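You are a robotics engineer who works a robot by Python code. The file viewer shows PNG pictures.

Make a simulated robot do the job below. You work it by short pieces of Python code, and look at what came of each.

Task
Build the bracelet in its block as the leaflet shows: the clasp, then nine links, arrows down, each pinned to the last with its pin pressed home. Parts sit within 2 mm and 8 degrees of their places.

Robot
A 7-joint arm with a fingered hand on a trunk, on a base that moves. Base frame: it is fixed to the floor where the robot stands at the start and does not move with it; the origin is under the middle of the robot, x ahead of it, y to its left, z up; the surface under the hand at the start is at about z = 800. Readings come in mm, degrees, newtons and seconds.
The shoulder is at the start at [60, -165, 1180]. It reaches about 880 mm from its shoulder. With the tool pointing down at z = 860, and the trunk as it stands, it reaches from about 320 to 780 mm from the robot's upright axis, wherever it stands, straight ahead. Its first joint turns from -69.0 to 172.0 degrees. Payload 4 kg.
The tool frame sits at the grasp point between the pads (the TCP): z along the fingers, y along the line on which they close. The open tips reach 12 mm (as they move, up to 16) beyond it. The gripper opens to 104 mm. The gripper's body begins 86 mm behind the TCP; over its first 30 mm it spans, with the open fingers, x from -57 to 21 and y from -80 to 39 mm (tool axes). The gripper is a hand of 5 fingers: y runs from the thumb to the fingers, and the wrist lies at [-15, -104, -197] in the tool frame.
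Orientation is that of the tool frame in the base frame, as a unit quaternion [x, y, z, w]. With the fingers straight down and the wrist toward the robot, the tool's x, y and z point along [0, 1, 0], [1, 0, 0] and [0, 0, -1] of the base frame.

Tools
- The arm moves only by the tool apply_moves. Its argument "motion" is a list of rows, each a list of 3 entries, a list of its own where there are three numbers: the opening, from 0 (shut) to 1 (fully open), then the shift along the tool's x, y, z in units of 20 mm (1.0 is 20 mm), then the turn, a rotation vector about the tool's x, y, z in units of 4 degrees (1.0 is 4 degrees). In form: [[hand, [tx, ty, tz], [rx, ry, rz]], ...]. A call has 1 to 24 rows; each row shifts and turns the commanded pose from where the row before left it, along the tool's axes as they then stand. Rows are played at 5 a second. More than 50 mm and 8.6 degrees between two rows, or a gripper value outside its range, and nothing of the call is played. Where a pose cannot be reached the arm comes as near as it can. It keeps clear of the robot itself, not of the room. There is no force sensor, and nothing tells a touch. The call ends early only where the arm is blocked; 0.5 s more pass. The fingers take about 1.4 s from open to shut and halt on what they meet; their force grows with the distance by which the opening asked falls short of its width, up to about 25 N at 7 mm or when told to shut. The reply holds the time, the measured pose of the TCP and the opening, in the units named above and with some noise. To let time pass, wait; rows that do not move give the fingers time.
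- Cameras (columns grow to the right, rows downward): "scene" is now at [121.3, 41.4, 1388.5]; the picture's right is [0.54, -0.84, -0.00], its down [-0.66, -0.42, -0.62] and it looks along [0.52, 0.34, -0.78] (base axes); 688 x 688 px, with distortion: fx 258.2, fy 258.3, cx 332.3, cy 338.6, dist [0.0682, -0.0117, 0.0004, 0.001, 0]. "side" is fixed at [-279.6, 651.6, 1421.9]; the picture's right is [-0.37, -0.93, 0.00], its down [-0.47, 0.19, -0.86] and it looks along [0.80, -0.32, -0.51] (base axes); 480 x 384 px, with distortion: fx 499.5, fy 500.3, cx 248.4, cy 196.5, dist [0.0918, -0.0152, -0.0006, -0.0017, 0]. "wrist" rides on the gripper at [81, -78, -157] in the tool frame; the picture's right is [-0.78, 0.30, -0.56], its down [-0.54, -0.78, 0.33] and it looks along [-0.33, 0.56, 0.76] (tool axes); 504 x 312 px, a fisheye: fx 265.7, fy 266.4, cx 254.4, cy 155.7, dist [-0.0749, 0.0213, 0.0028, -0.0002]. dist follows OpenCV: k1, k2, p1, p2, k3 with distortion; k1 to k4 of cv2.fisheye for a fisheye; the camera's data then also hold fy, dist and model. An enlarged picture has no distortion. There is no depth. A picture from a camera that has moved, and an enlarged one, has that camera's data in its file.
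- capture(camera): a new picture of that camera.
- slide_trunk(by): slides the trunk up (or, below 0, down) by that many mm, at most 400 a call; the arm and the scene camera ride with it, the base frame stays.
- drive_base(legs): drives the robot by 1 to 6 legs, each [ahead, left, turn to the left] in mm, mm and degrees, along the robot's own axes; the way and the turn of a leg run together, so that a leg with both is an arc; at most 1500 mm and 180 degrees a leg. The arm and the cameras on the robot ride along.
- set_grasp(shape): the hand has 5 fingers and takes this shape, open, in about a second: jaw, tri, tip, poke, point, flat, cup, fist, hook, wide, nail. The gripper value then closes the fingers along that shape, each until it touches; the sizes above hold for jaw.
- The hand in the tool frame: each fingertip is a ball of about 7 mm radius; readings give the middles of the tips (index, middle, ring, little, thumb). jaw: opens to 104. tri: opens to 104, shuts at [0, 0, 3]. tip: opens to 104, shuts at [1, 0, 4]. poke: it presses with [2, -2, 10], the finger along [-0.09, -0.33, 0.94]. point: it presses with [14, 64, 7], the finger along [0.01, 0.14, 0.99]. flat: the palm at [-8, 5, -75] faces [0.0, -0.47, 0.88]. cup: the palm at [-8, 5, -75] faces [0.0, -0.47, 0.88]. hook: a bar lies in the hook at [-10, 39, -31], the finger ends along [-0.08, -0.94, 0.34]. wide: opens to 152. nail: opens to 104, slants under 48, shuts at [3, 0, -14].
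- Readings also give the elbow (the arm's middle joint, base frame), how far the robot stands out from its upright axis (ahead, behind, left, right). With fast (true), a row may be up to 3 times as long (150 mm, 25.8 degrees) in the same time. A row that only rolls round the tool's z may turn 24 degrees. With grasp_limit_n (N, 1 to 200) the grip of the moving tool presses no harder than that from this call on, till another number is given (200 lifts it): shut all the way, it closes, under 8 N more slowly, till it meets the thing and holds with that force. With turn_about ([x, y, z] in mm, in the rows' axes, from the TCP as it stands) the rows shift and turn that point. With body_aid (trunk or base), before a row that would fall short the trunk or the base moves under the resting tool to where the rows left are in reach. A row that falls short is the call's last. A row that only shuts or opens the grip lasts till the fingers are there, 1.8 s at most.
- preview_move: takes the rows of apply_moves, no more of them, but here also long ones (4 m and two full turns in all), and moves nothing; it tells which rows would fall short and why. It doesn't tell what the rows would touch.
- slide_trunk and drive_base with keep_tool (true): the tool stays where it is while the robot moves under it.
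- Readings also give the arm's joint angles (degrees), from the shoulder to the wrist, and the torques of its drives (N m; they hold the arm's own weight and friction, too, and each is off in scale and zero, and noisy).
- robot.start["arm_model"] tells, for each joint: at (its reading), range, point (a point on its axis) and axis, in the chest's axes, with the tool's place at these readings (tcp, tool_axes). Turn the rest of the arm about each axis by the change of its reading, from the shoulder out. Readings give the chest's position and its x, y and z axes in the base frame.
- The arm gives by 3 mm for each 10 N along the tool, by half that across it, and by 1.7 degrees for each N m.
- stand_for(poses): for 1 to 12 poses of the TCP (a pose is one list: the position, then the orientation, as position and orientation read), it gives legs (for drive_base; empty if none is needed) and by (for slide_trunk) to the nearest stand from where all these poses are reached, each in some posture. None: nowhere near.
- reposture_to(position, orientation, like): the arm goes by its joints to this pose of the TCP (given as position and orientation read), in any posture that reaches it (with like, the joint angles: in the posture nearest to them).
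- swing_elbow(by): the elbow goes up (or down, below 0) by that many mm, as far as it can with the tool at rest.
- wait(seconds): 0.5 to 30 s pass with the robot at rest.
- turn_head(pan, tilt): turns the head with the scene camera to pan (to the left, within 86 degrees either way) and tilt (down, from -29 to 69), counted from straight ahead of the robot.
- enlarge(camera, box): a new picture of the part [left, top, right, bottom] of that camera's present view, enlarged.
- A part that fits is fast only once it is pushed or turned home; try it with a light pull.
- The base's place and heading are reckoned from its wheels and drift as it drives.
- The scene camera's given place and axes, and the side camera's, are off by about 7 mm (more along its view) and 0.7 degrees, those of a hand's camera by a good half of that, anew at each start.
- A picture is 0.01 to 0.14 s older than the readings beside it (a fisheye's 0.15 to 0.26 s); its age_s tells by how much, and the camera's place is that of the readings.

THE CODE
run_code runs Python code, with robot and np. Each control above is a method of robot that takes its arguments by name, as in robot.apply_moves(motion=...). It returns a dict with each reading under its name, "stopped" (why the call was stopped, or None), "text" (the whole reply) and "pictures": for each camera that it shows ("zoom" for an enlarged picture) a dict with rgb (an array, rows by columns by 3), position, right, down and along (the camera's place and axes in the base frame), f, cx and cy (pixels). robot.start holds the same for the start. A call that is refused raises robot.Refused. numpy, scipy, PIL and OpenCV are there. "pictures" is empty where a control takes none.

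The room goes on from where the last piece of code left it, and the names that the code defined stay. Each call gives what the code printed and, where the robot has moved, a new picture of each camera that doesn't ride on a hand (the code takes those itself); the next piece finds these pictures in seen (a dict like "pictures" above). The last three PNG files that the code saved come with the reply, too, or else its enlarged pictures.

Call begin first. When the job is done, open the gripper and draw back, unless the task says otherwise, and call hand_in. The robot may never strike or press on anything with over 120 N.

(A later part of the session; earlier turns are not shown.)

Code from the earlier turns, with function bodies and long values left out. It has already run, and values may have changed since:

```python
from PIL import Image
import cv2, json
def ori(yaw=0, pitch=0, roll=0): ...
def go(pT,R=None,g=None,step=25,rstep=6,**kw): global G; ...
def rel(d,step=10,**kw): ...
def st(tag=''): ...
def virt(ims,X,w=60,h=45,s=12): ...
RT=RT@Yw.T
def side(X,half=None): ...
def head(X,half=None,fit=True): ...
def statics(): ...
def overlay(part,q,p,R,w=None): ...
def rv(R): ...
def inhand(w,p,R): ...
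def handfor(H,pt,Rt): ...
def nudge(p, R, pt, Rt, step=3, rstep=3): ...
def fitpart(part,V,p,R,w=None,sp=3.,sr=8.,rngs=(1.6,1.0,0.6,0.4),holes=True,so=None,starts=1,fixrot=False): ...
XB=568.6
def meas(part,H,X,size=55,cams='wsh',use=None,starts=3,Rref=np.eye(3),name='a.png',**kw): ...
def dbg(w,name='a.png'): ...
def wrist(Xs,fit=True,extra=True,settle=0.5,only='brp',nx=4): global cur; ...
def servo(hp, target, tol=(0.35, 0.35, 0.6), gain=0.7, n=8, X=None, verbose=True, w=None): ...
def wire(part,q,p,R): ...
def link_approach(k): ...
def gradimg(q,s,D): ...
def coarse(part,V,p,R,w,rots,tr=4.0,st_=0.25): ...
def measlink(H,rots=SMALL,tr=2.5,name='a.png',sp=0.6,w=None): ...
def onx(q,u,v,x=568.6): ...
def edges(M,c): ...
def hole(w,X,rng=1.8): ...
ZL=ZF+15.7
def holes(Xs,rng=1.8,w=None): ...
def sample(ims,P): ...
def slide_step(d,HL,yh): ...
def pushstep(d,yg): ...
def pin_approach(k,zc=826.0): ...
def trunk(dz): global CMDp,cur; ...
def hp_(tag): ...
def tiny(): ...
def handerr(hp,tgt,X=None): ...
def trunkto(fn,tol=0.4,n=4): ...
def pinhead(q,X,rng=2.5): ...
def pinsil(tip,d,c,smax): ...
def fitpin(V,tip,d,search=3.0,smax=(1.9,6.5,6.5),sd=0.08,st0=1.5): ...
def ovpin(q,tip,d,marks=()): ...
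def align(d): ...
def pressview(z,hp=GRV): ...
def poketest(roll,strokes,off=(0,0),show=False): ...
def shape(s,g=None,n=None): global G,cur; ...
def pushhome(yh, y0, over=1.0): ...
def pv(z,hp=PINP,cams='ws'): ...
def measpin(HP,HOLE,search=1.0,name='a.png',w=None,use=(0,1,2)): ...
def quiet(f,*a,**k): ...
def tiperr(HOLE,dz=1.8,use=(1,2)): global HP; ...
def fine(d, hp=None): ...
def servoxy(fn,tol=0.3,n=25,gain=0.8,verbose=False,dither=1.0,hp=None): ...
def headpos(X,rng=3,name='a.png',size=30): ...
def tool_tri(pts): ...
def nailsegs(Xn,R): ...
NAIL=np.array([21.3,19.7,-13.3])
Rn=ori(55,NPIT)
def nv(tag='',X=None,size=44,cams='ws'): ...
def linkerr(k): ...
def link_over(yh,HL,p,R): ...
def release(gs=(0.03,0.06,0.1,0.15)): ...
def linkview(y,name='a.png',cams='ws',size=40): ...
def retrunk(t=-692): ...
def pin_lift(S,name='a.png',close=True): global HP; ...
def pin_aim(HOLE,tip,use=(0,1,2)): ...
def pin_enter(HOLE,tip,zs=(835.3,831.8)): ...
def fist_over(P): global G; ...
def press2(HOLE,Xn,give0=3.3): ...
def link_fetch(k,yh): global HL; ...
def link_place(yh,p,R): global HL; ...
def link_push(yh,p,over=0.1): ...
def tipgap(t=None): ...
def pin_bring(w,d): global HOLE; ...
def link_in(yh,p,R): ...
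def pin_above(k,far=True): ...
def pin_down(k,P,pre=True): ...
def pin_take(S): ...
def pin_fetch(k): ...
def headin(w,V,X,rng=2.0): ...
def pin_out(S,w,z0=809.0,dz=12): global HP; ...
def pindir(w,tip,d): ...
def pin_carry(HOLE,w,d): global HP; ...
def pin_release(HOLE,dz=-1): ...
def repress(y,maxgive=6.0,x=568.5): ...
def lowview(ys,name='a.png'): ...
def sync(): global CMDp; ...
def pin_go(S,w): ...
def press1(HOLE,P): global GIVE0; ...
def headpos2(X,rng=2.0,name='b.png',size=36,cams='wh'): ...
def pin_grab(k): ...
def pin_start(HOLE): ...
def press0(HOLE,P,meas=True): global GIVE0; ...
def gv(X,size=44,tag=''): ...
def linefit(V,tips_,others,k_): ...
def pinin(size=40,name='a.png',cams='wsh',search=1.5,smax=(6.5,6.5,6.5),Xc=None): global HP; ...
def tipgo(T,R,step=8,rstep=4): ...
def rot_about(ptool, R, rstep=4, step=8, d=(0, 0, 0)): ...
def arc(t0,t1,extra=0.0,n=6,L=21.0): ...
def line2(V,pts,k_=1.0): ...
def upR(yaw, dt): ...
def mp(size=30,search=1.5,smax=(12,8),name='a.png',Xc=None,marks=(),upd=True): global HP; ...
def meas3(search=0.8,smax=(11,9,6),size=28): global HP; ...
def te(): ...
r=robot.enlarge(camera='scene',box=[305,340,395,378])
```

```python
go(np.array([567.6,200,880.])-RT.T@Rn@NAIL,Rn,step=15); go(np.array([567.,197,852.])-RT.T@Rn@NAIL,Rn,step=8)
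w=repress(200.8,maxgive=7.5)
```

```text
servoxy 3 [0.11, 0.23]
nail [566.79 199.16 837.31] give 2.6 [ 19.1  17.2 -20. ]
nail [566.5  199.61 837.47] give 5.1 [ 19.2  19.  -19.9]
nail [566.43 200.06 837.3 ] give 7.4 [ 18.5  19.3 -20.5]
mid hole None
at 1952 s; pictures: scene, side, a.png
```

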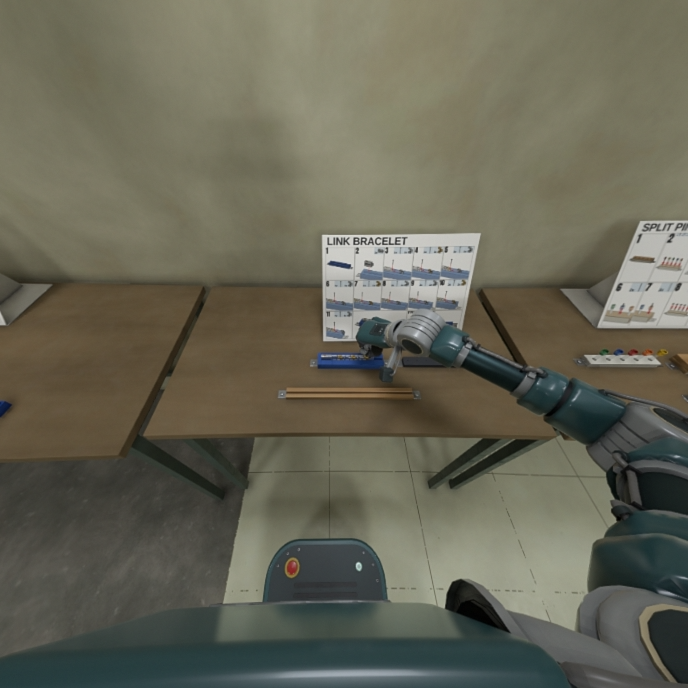

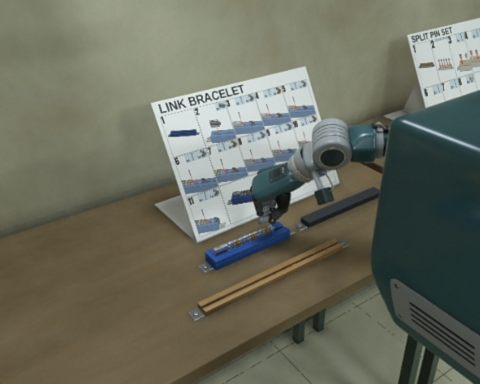

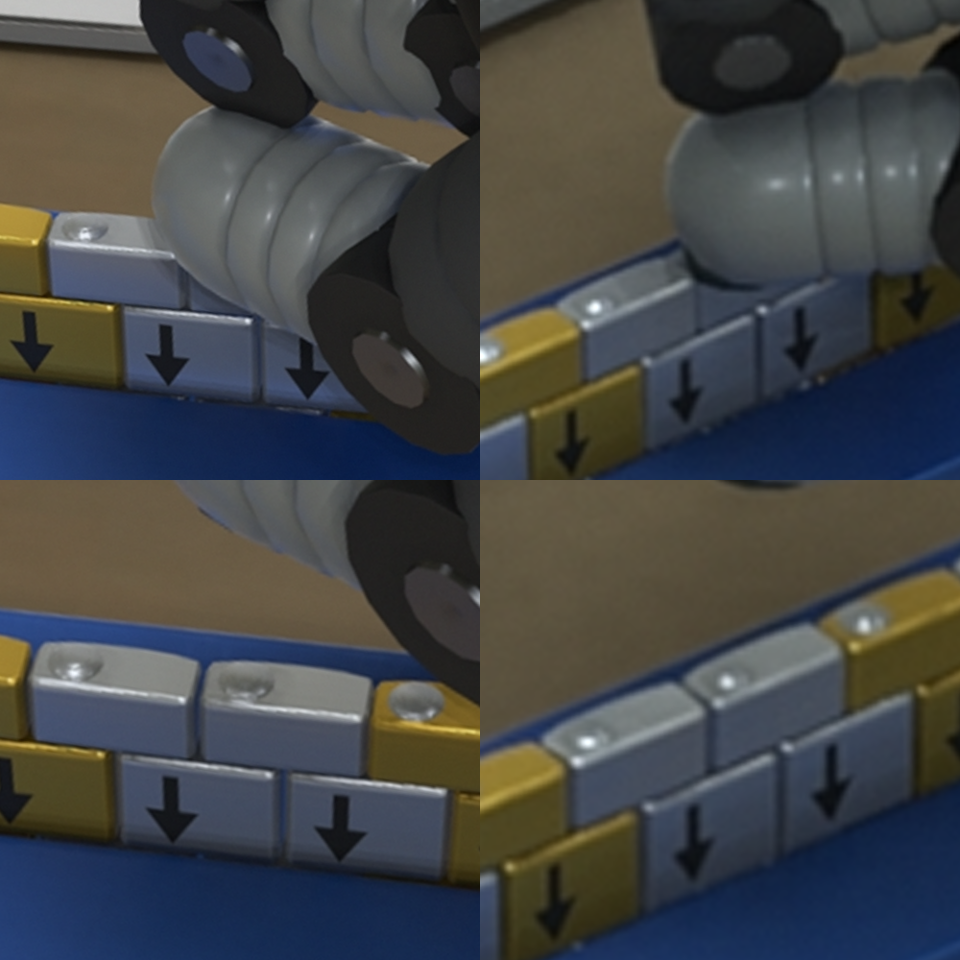

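```python
rel([0,24,0],step=8)
w=repress(225.2,maxgive=7.5,x=568.9); import shutil; shutil.copy('a.png','b.png')
rel([0,48,0],step=12)
w=repress(273.2,maxgive=7.5,x=568.9)
```

```text
servoxy 2 [-0.18, 0.36]
nail [567.98 224.34 836.81] give 2.0 [ 19.1  19.4 -19.8]
nail [568.2  224.58 836.5 ] give 4.1 [ 19.1  19.4 -19.8]
nail [568.07 224.84 836.64] give 6.6 [ 19.1  19.4 -19.8]
mid hole None
  servoxy 4 [0.28, -0.14]
nail [567.55 272.43 836.87] give 2.3 [ 18.8  18.6 -20. ]
nail [567.7  272.13 837.04] give 4.7 [ 19.   19.2 -20.4]
nail [567.98 272.13 836.75] give 7.1 [ 19.   19.2 -20.4]
mid hole [568.15 261.29 831.3 ]
at 1974 s; pictures: scene, side, b.png, a.png
```

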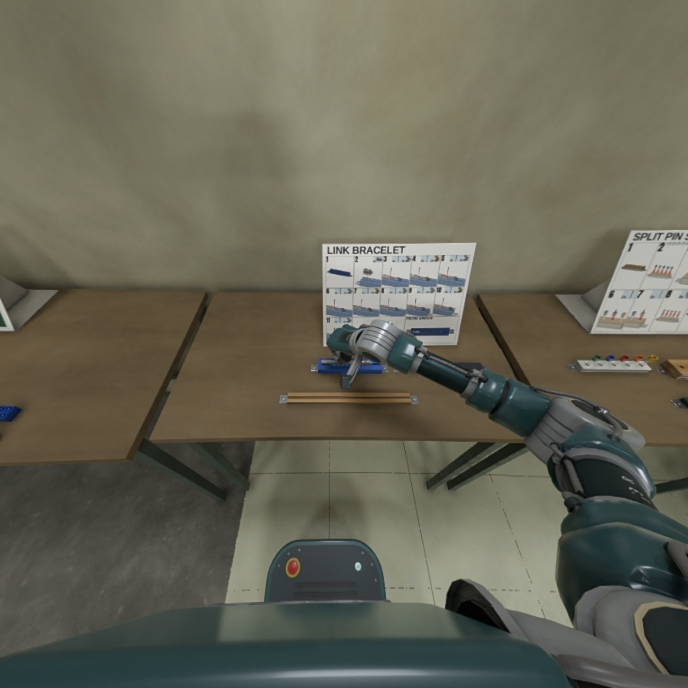

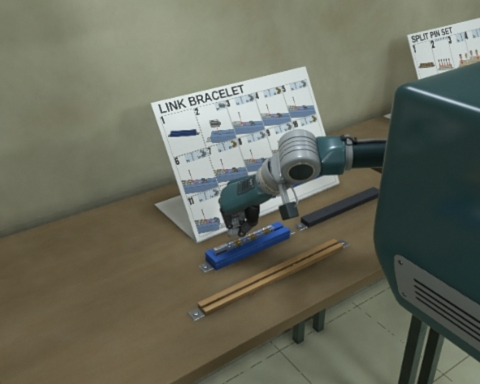

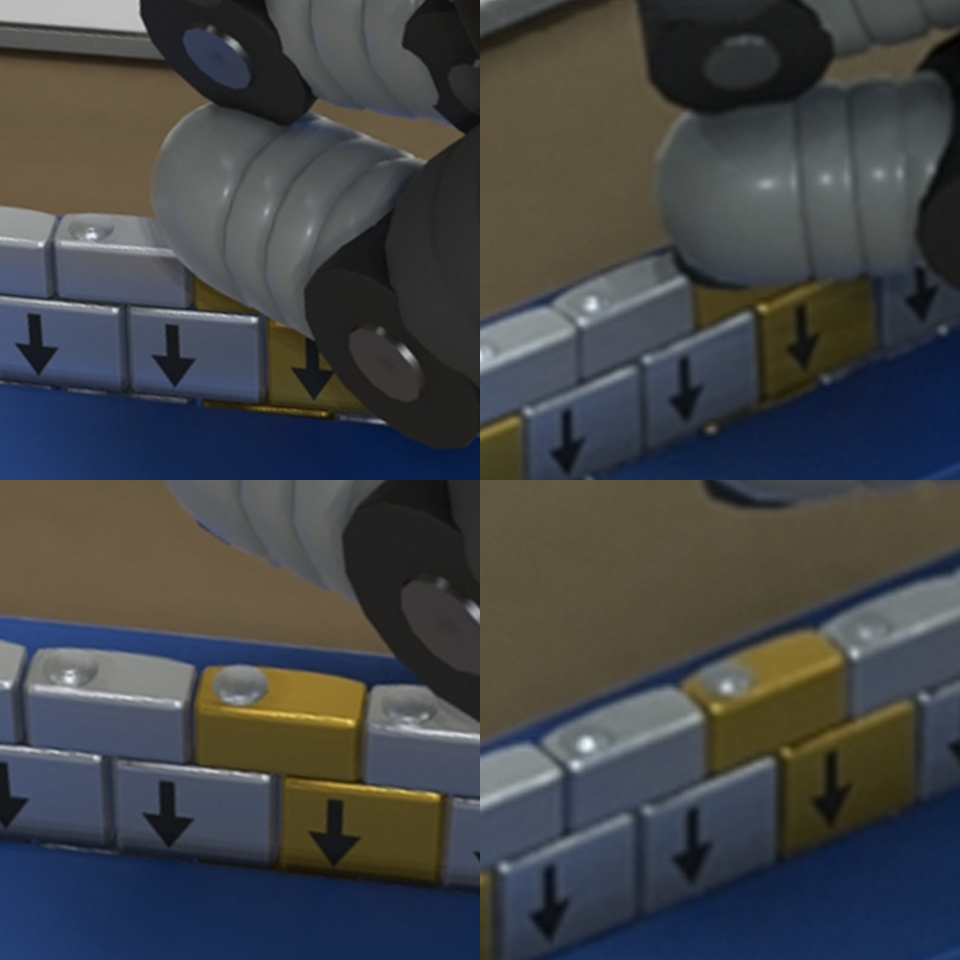

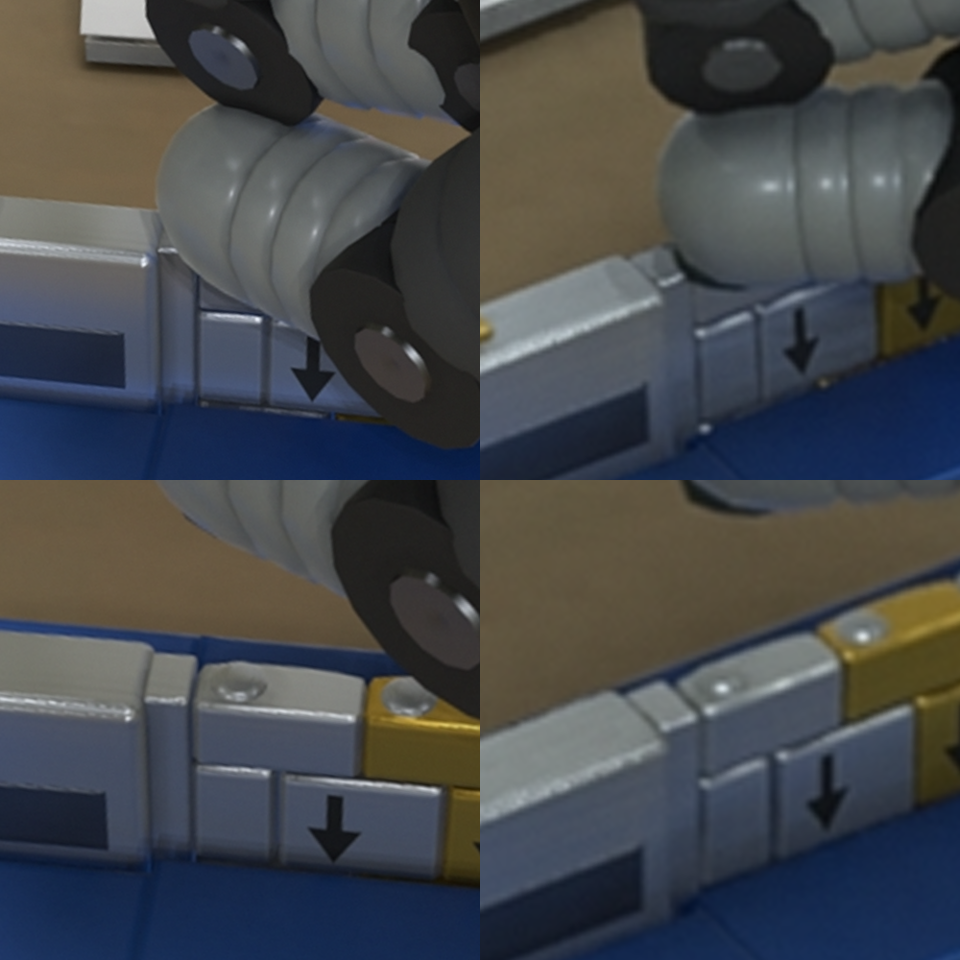

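```python
rel([0,0,40],step=10); go([560,170,905],Rn,step=15); retrunk(); go([560,150,900],Rn,step=15)
def toprect(ims,y0=312,y1=155,z=837.7,s=11,hw=9):
    ys=np.arange(y0,y1,-1/s); xs=np.arange(XB+hw,XB-hw,-1/s)
    Pw=np.stack([np.broadcast_to(xs[:,None],(len(xs),len(ys))),np.broadcast_to(ys[None,:],(len(xs),len(ys))),np.full((len(xs),len(ys)),z)],-1)
    im=np.clip(sample(ims,Pw)*1.3,0,255).astype(np.uint8).copy()
    for n in range(9):
        c=(int((y0-(273.3-12*n))*s),int(hw*s)); cv2.drawMarker(im,c,(255,0,0),cv2.MARKER_CROSS,12,1)
    return im
def survey(name='a.png'):
    w=wrist([[XB,y,835] for y in (295,255,215,175)]); print(w['inf']['n'],w['c'])
    a=toprect(w['ims']); b=toprect([side([XB,y,835]) for y in (285,235,185)]); c=toprect([head([XB,y,835]) for y in (285,235,185)])
    Image.fromarray(np.vstack([a,b,c])).save(name); return w
w=survey()
print(hole(w,np.array([XB,164.8,ZL]),1.8))
```

```text
377 [ 412.42  161.1  1025.33]
[568.19 165.04 831.3 ]
at 1980 s; pictures: scene, side, a.png
```

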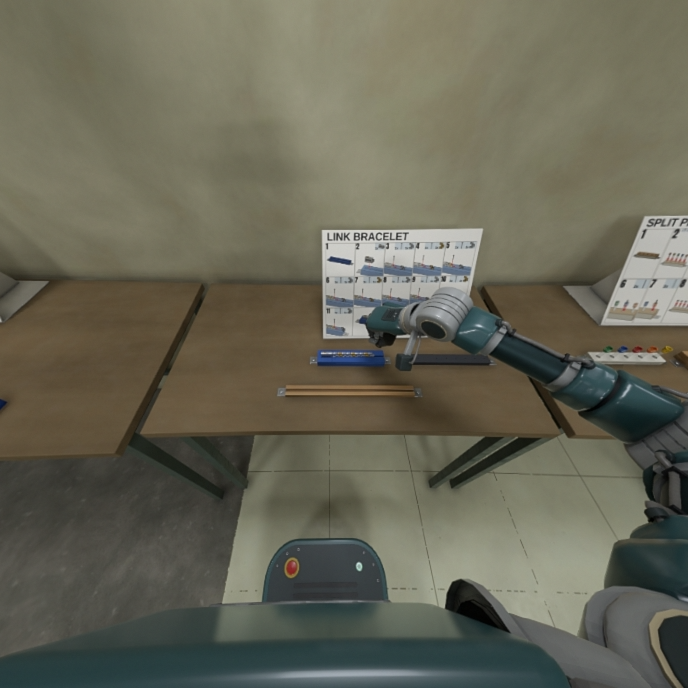

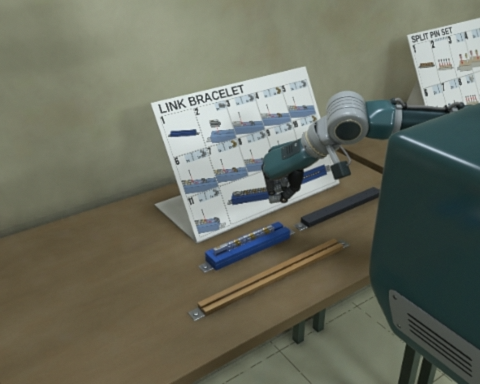

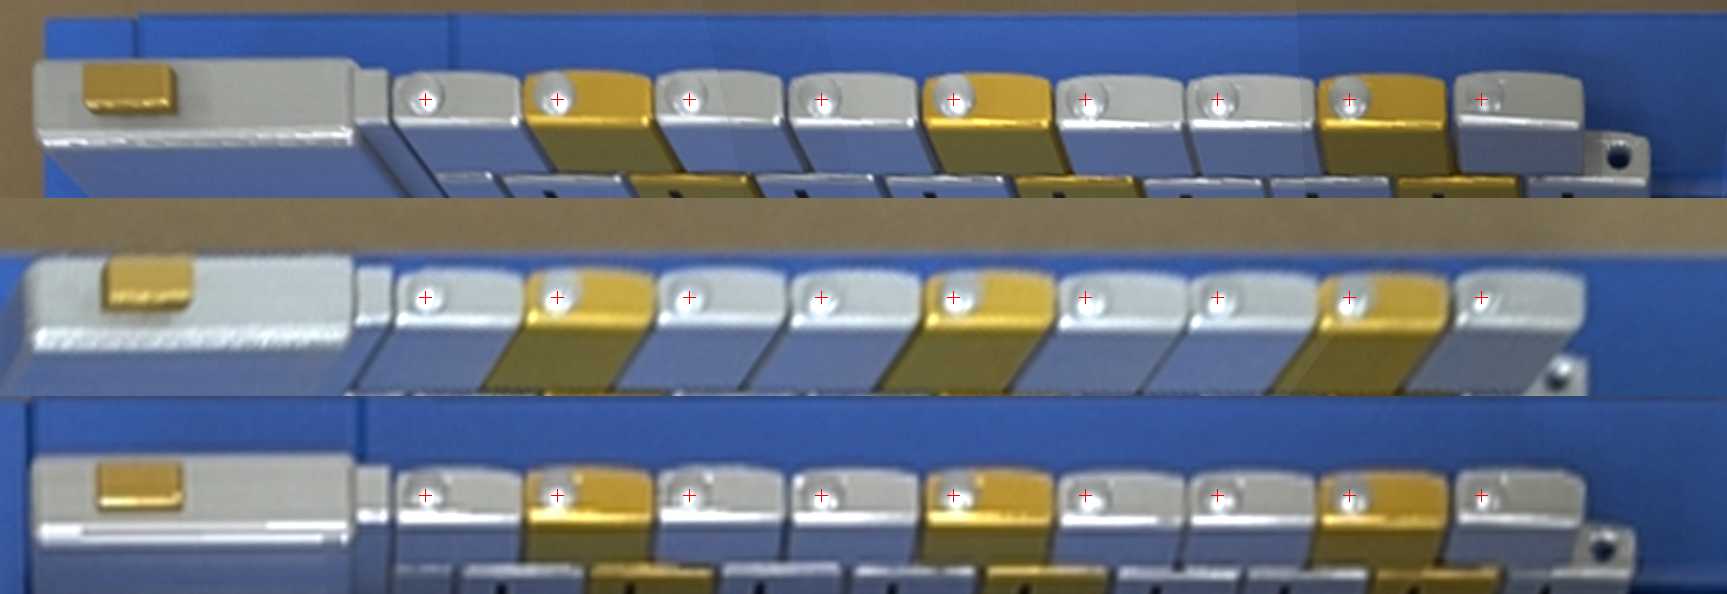

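```python
go([578,200,890],ori(60,-40),step=12,rstep=4)
go([580,225,880],ori(60,-60),step=10,rstep=4)
w=lowview([261,225,189])
w2=wrist([[XB,y,830] for y in (300,270,240,210,180,150)],fit=False)
o=virt(w2['ims'],[XB,232,828],190,50,9); Image.fromarray(np.clip(o['rgb']*1.3,0,255).astype(np.uint8)).save('b.png')
```

```text
cam [388.66 249.6  893.14]
at 1984 s; pictures: scene, side, a.png, b.png
```

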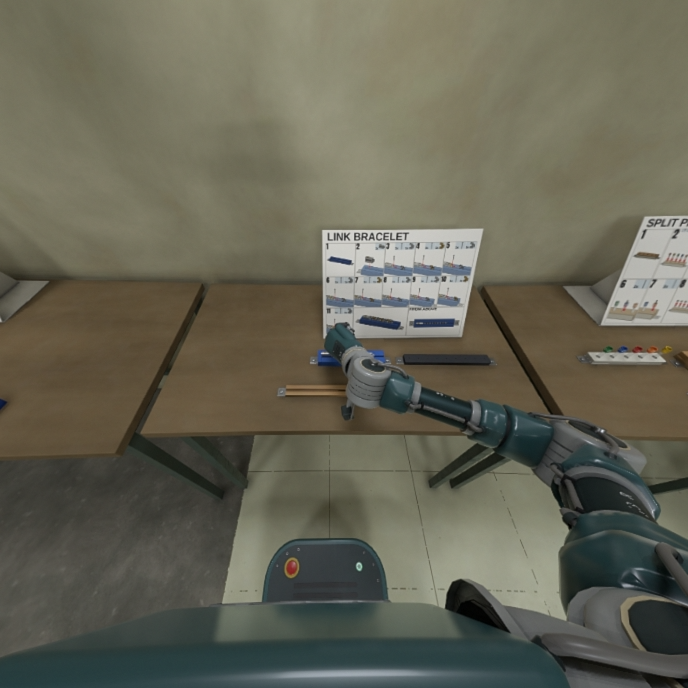

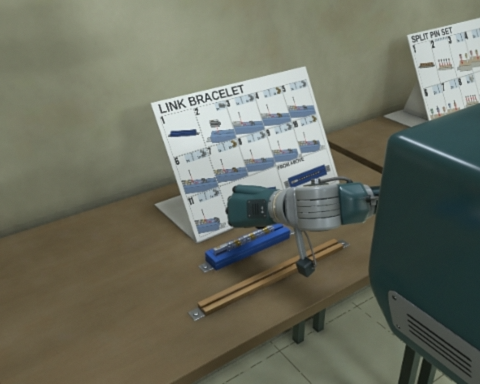

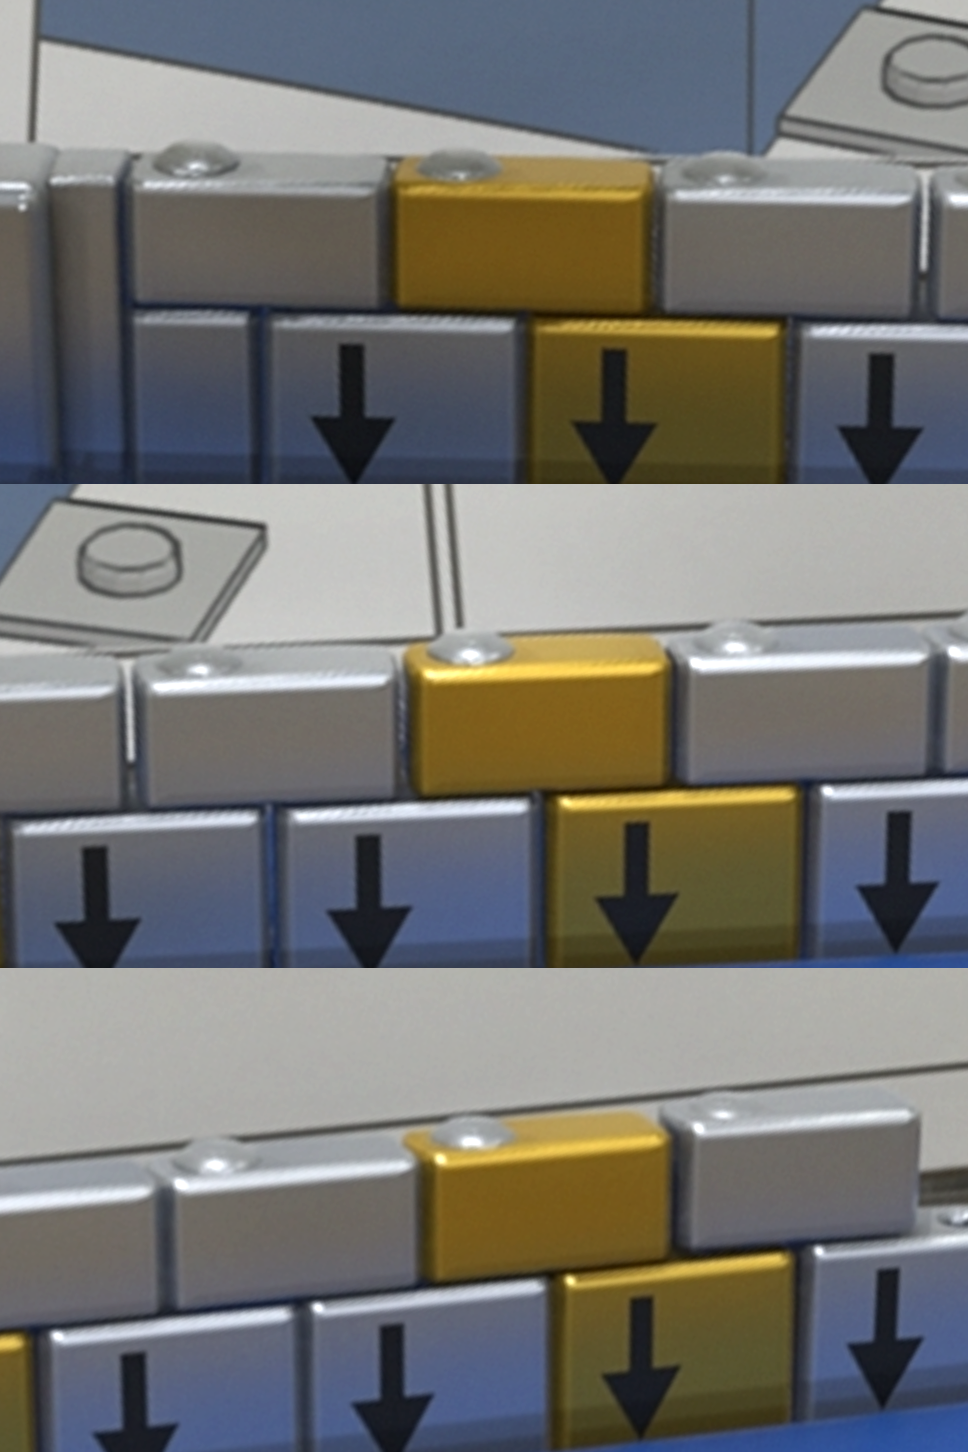

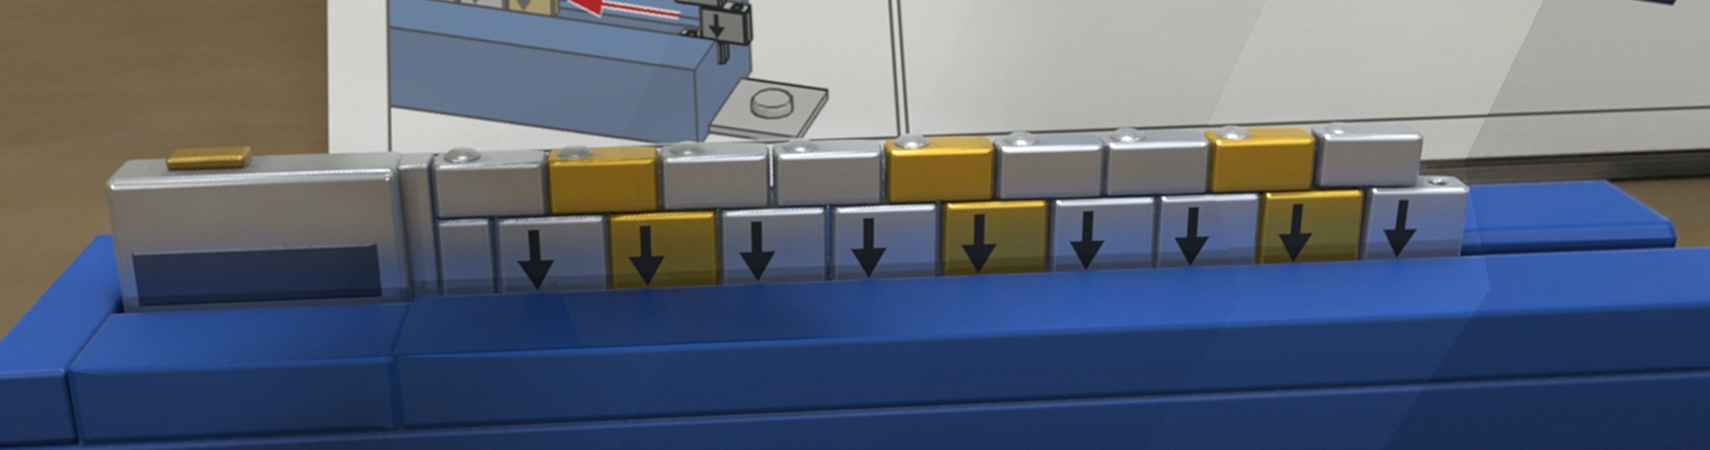

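```python
go([570,200,900],ori(60,-40),step=10,rstep=4)
go([520,110,960],ori(50,-10),step=20,rstep=5)
go([420,-90,990],ori(30,0),step=25,rstep=5)
shape('jaw',1.0); st(); robot.wait(seconds=2)
r=robot.enlarge(camera='scene',box=[300,290,475,405]); Image.fromarray(r['pictures']['zoom']['rgb']).save('a.png')
b=toprect([side([XB,y,835]) for y in (285,235,185)]); c=toprect([head([XB,y,835]) for y in (285,235,185)])
Image.fromarray(np.vstack([b,c])).save('b.png')
```

```text
T [418.48 -90.54 989.3 ] err [-1.52 -0.54 -0.7 ] [ 0.62 -0.32  0.13] w 102.0 tips [5.8, 59.4, 3.4] [0.2, -58.7, 2.4] elb [  21. -204. 1247.]
at 1994 s; pictures: scene, side, a.png, b.png
```

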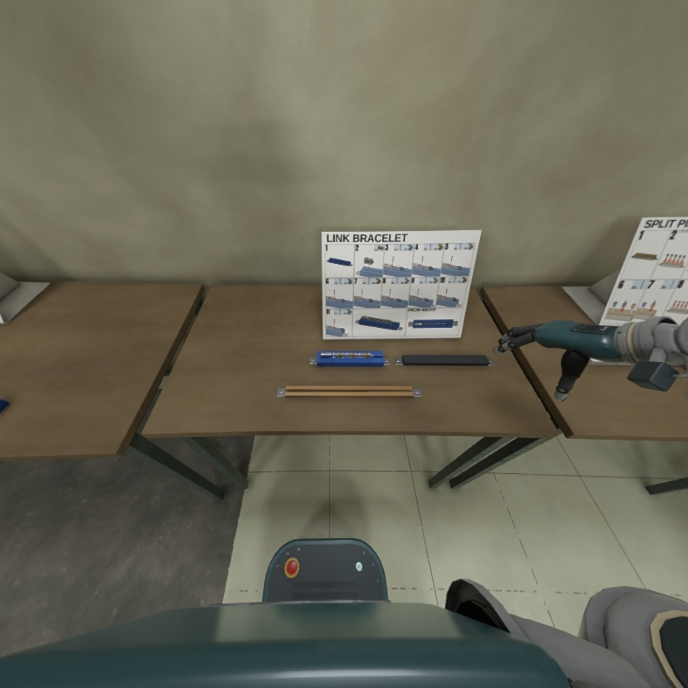

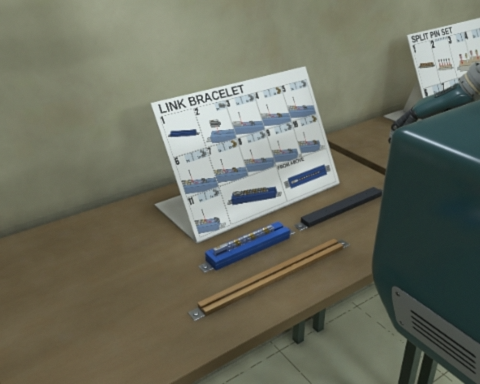

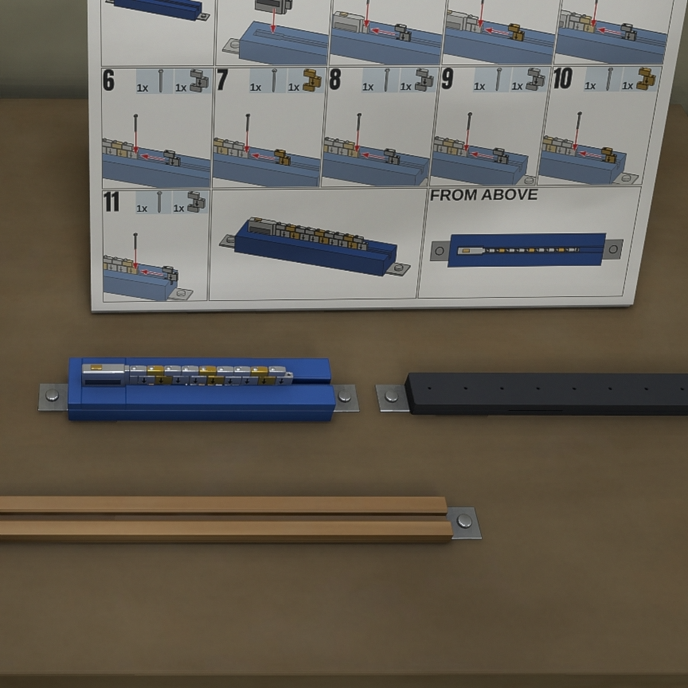

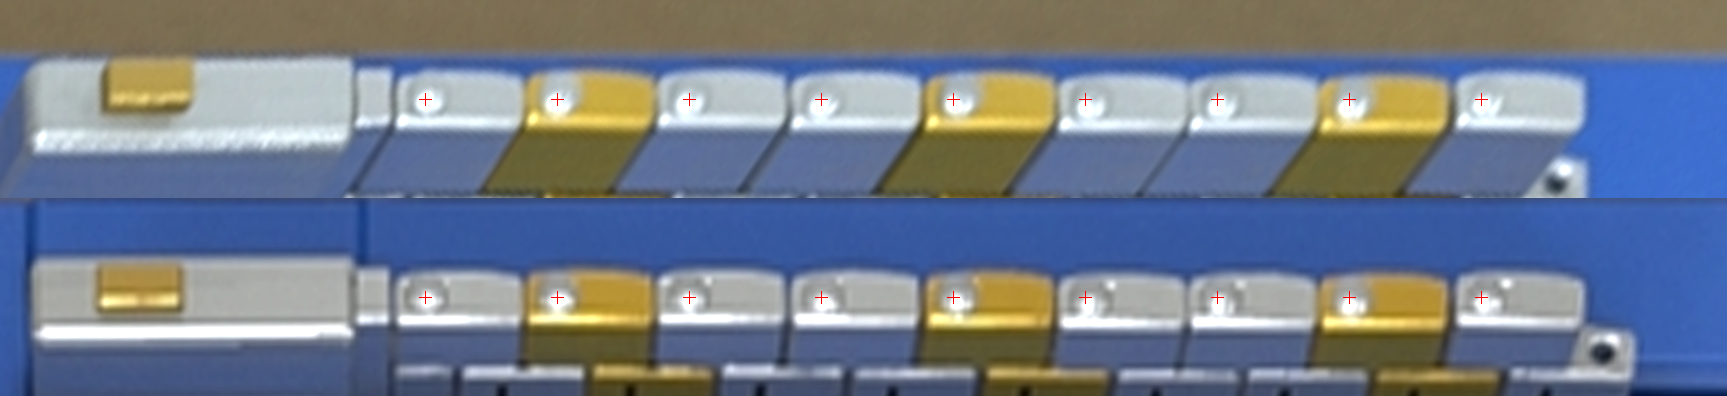

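Request:
hand_in()

```text
Handed in.
```

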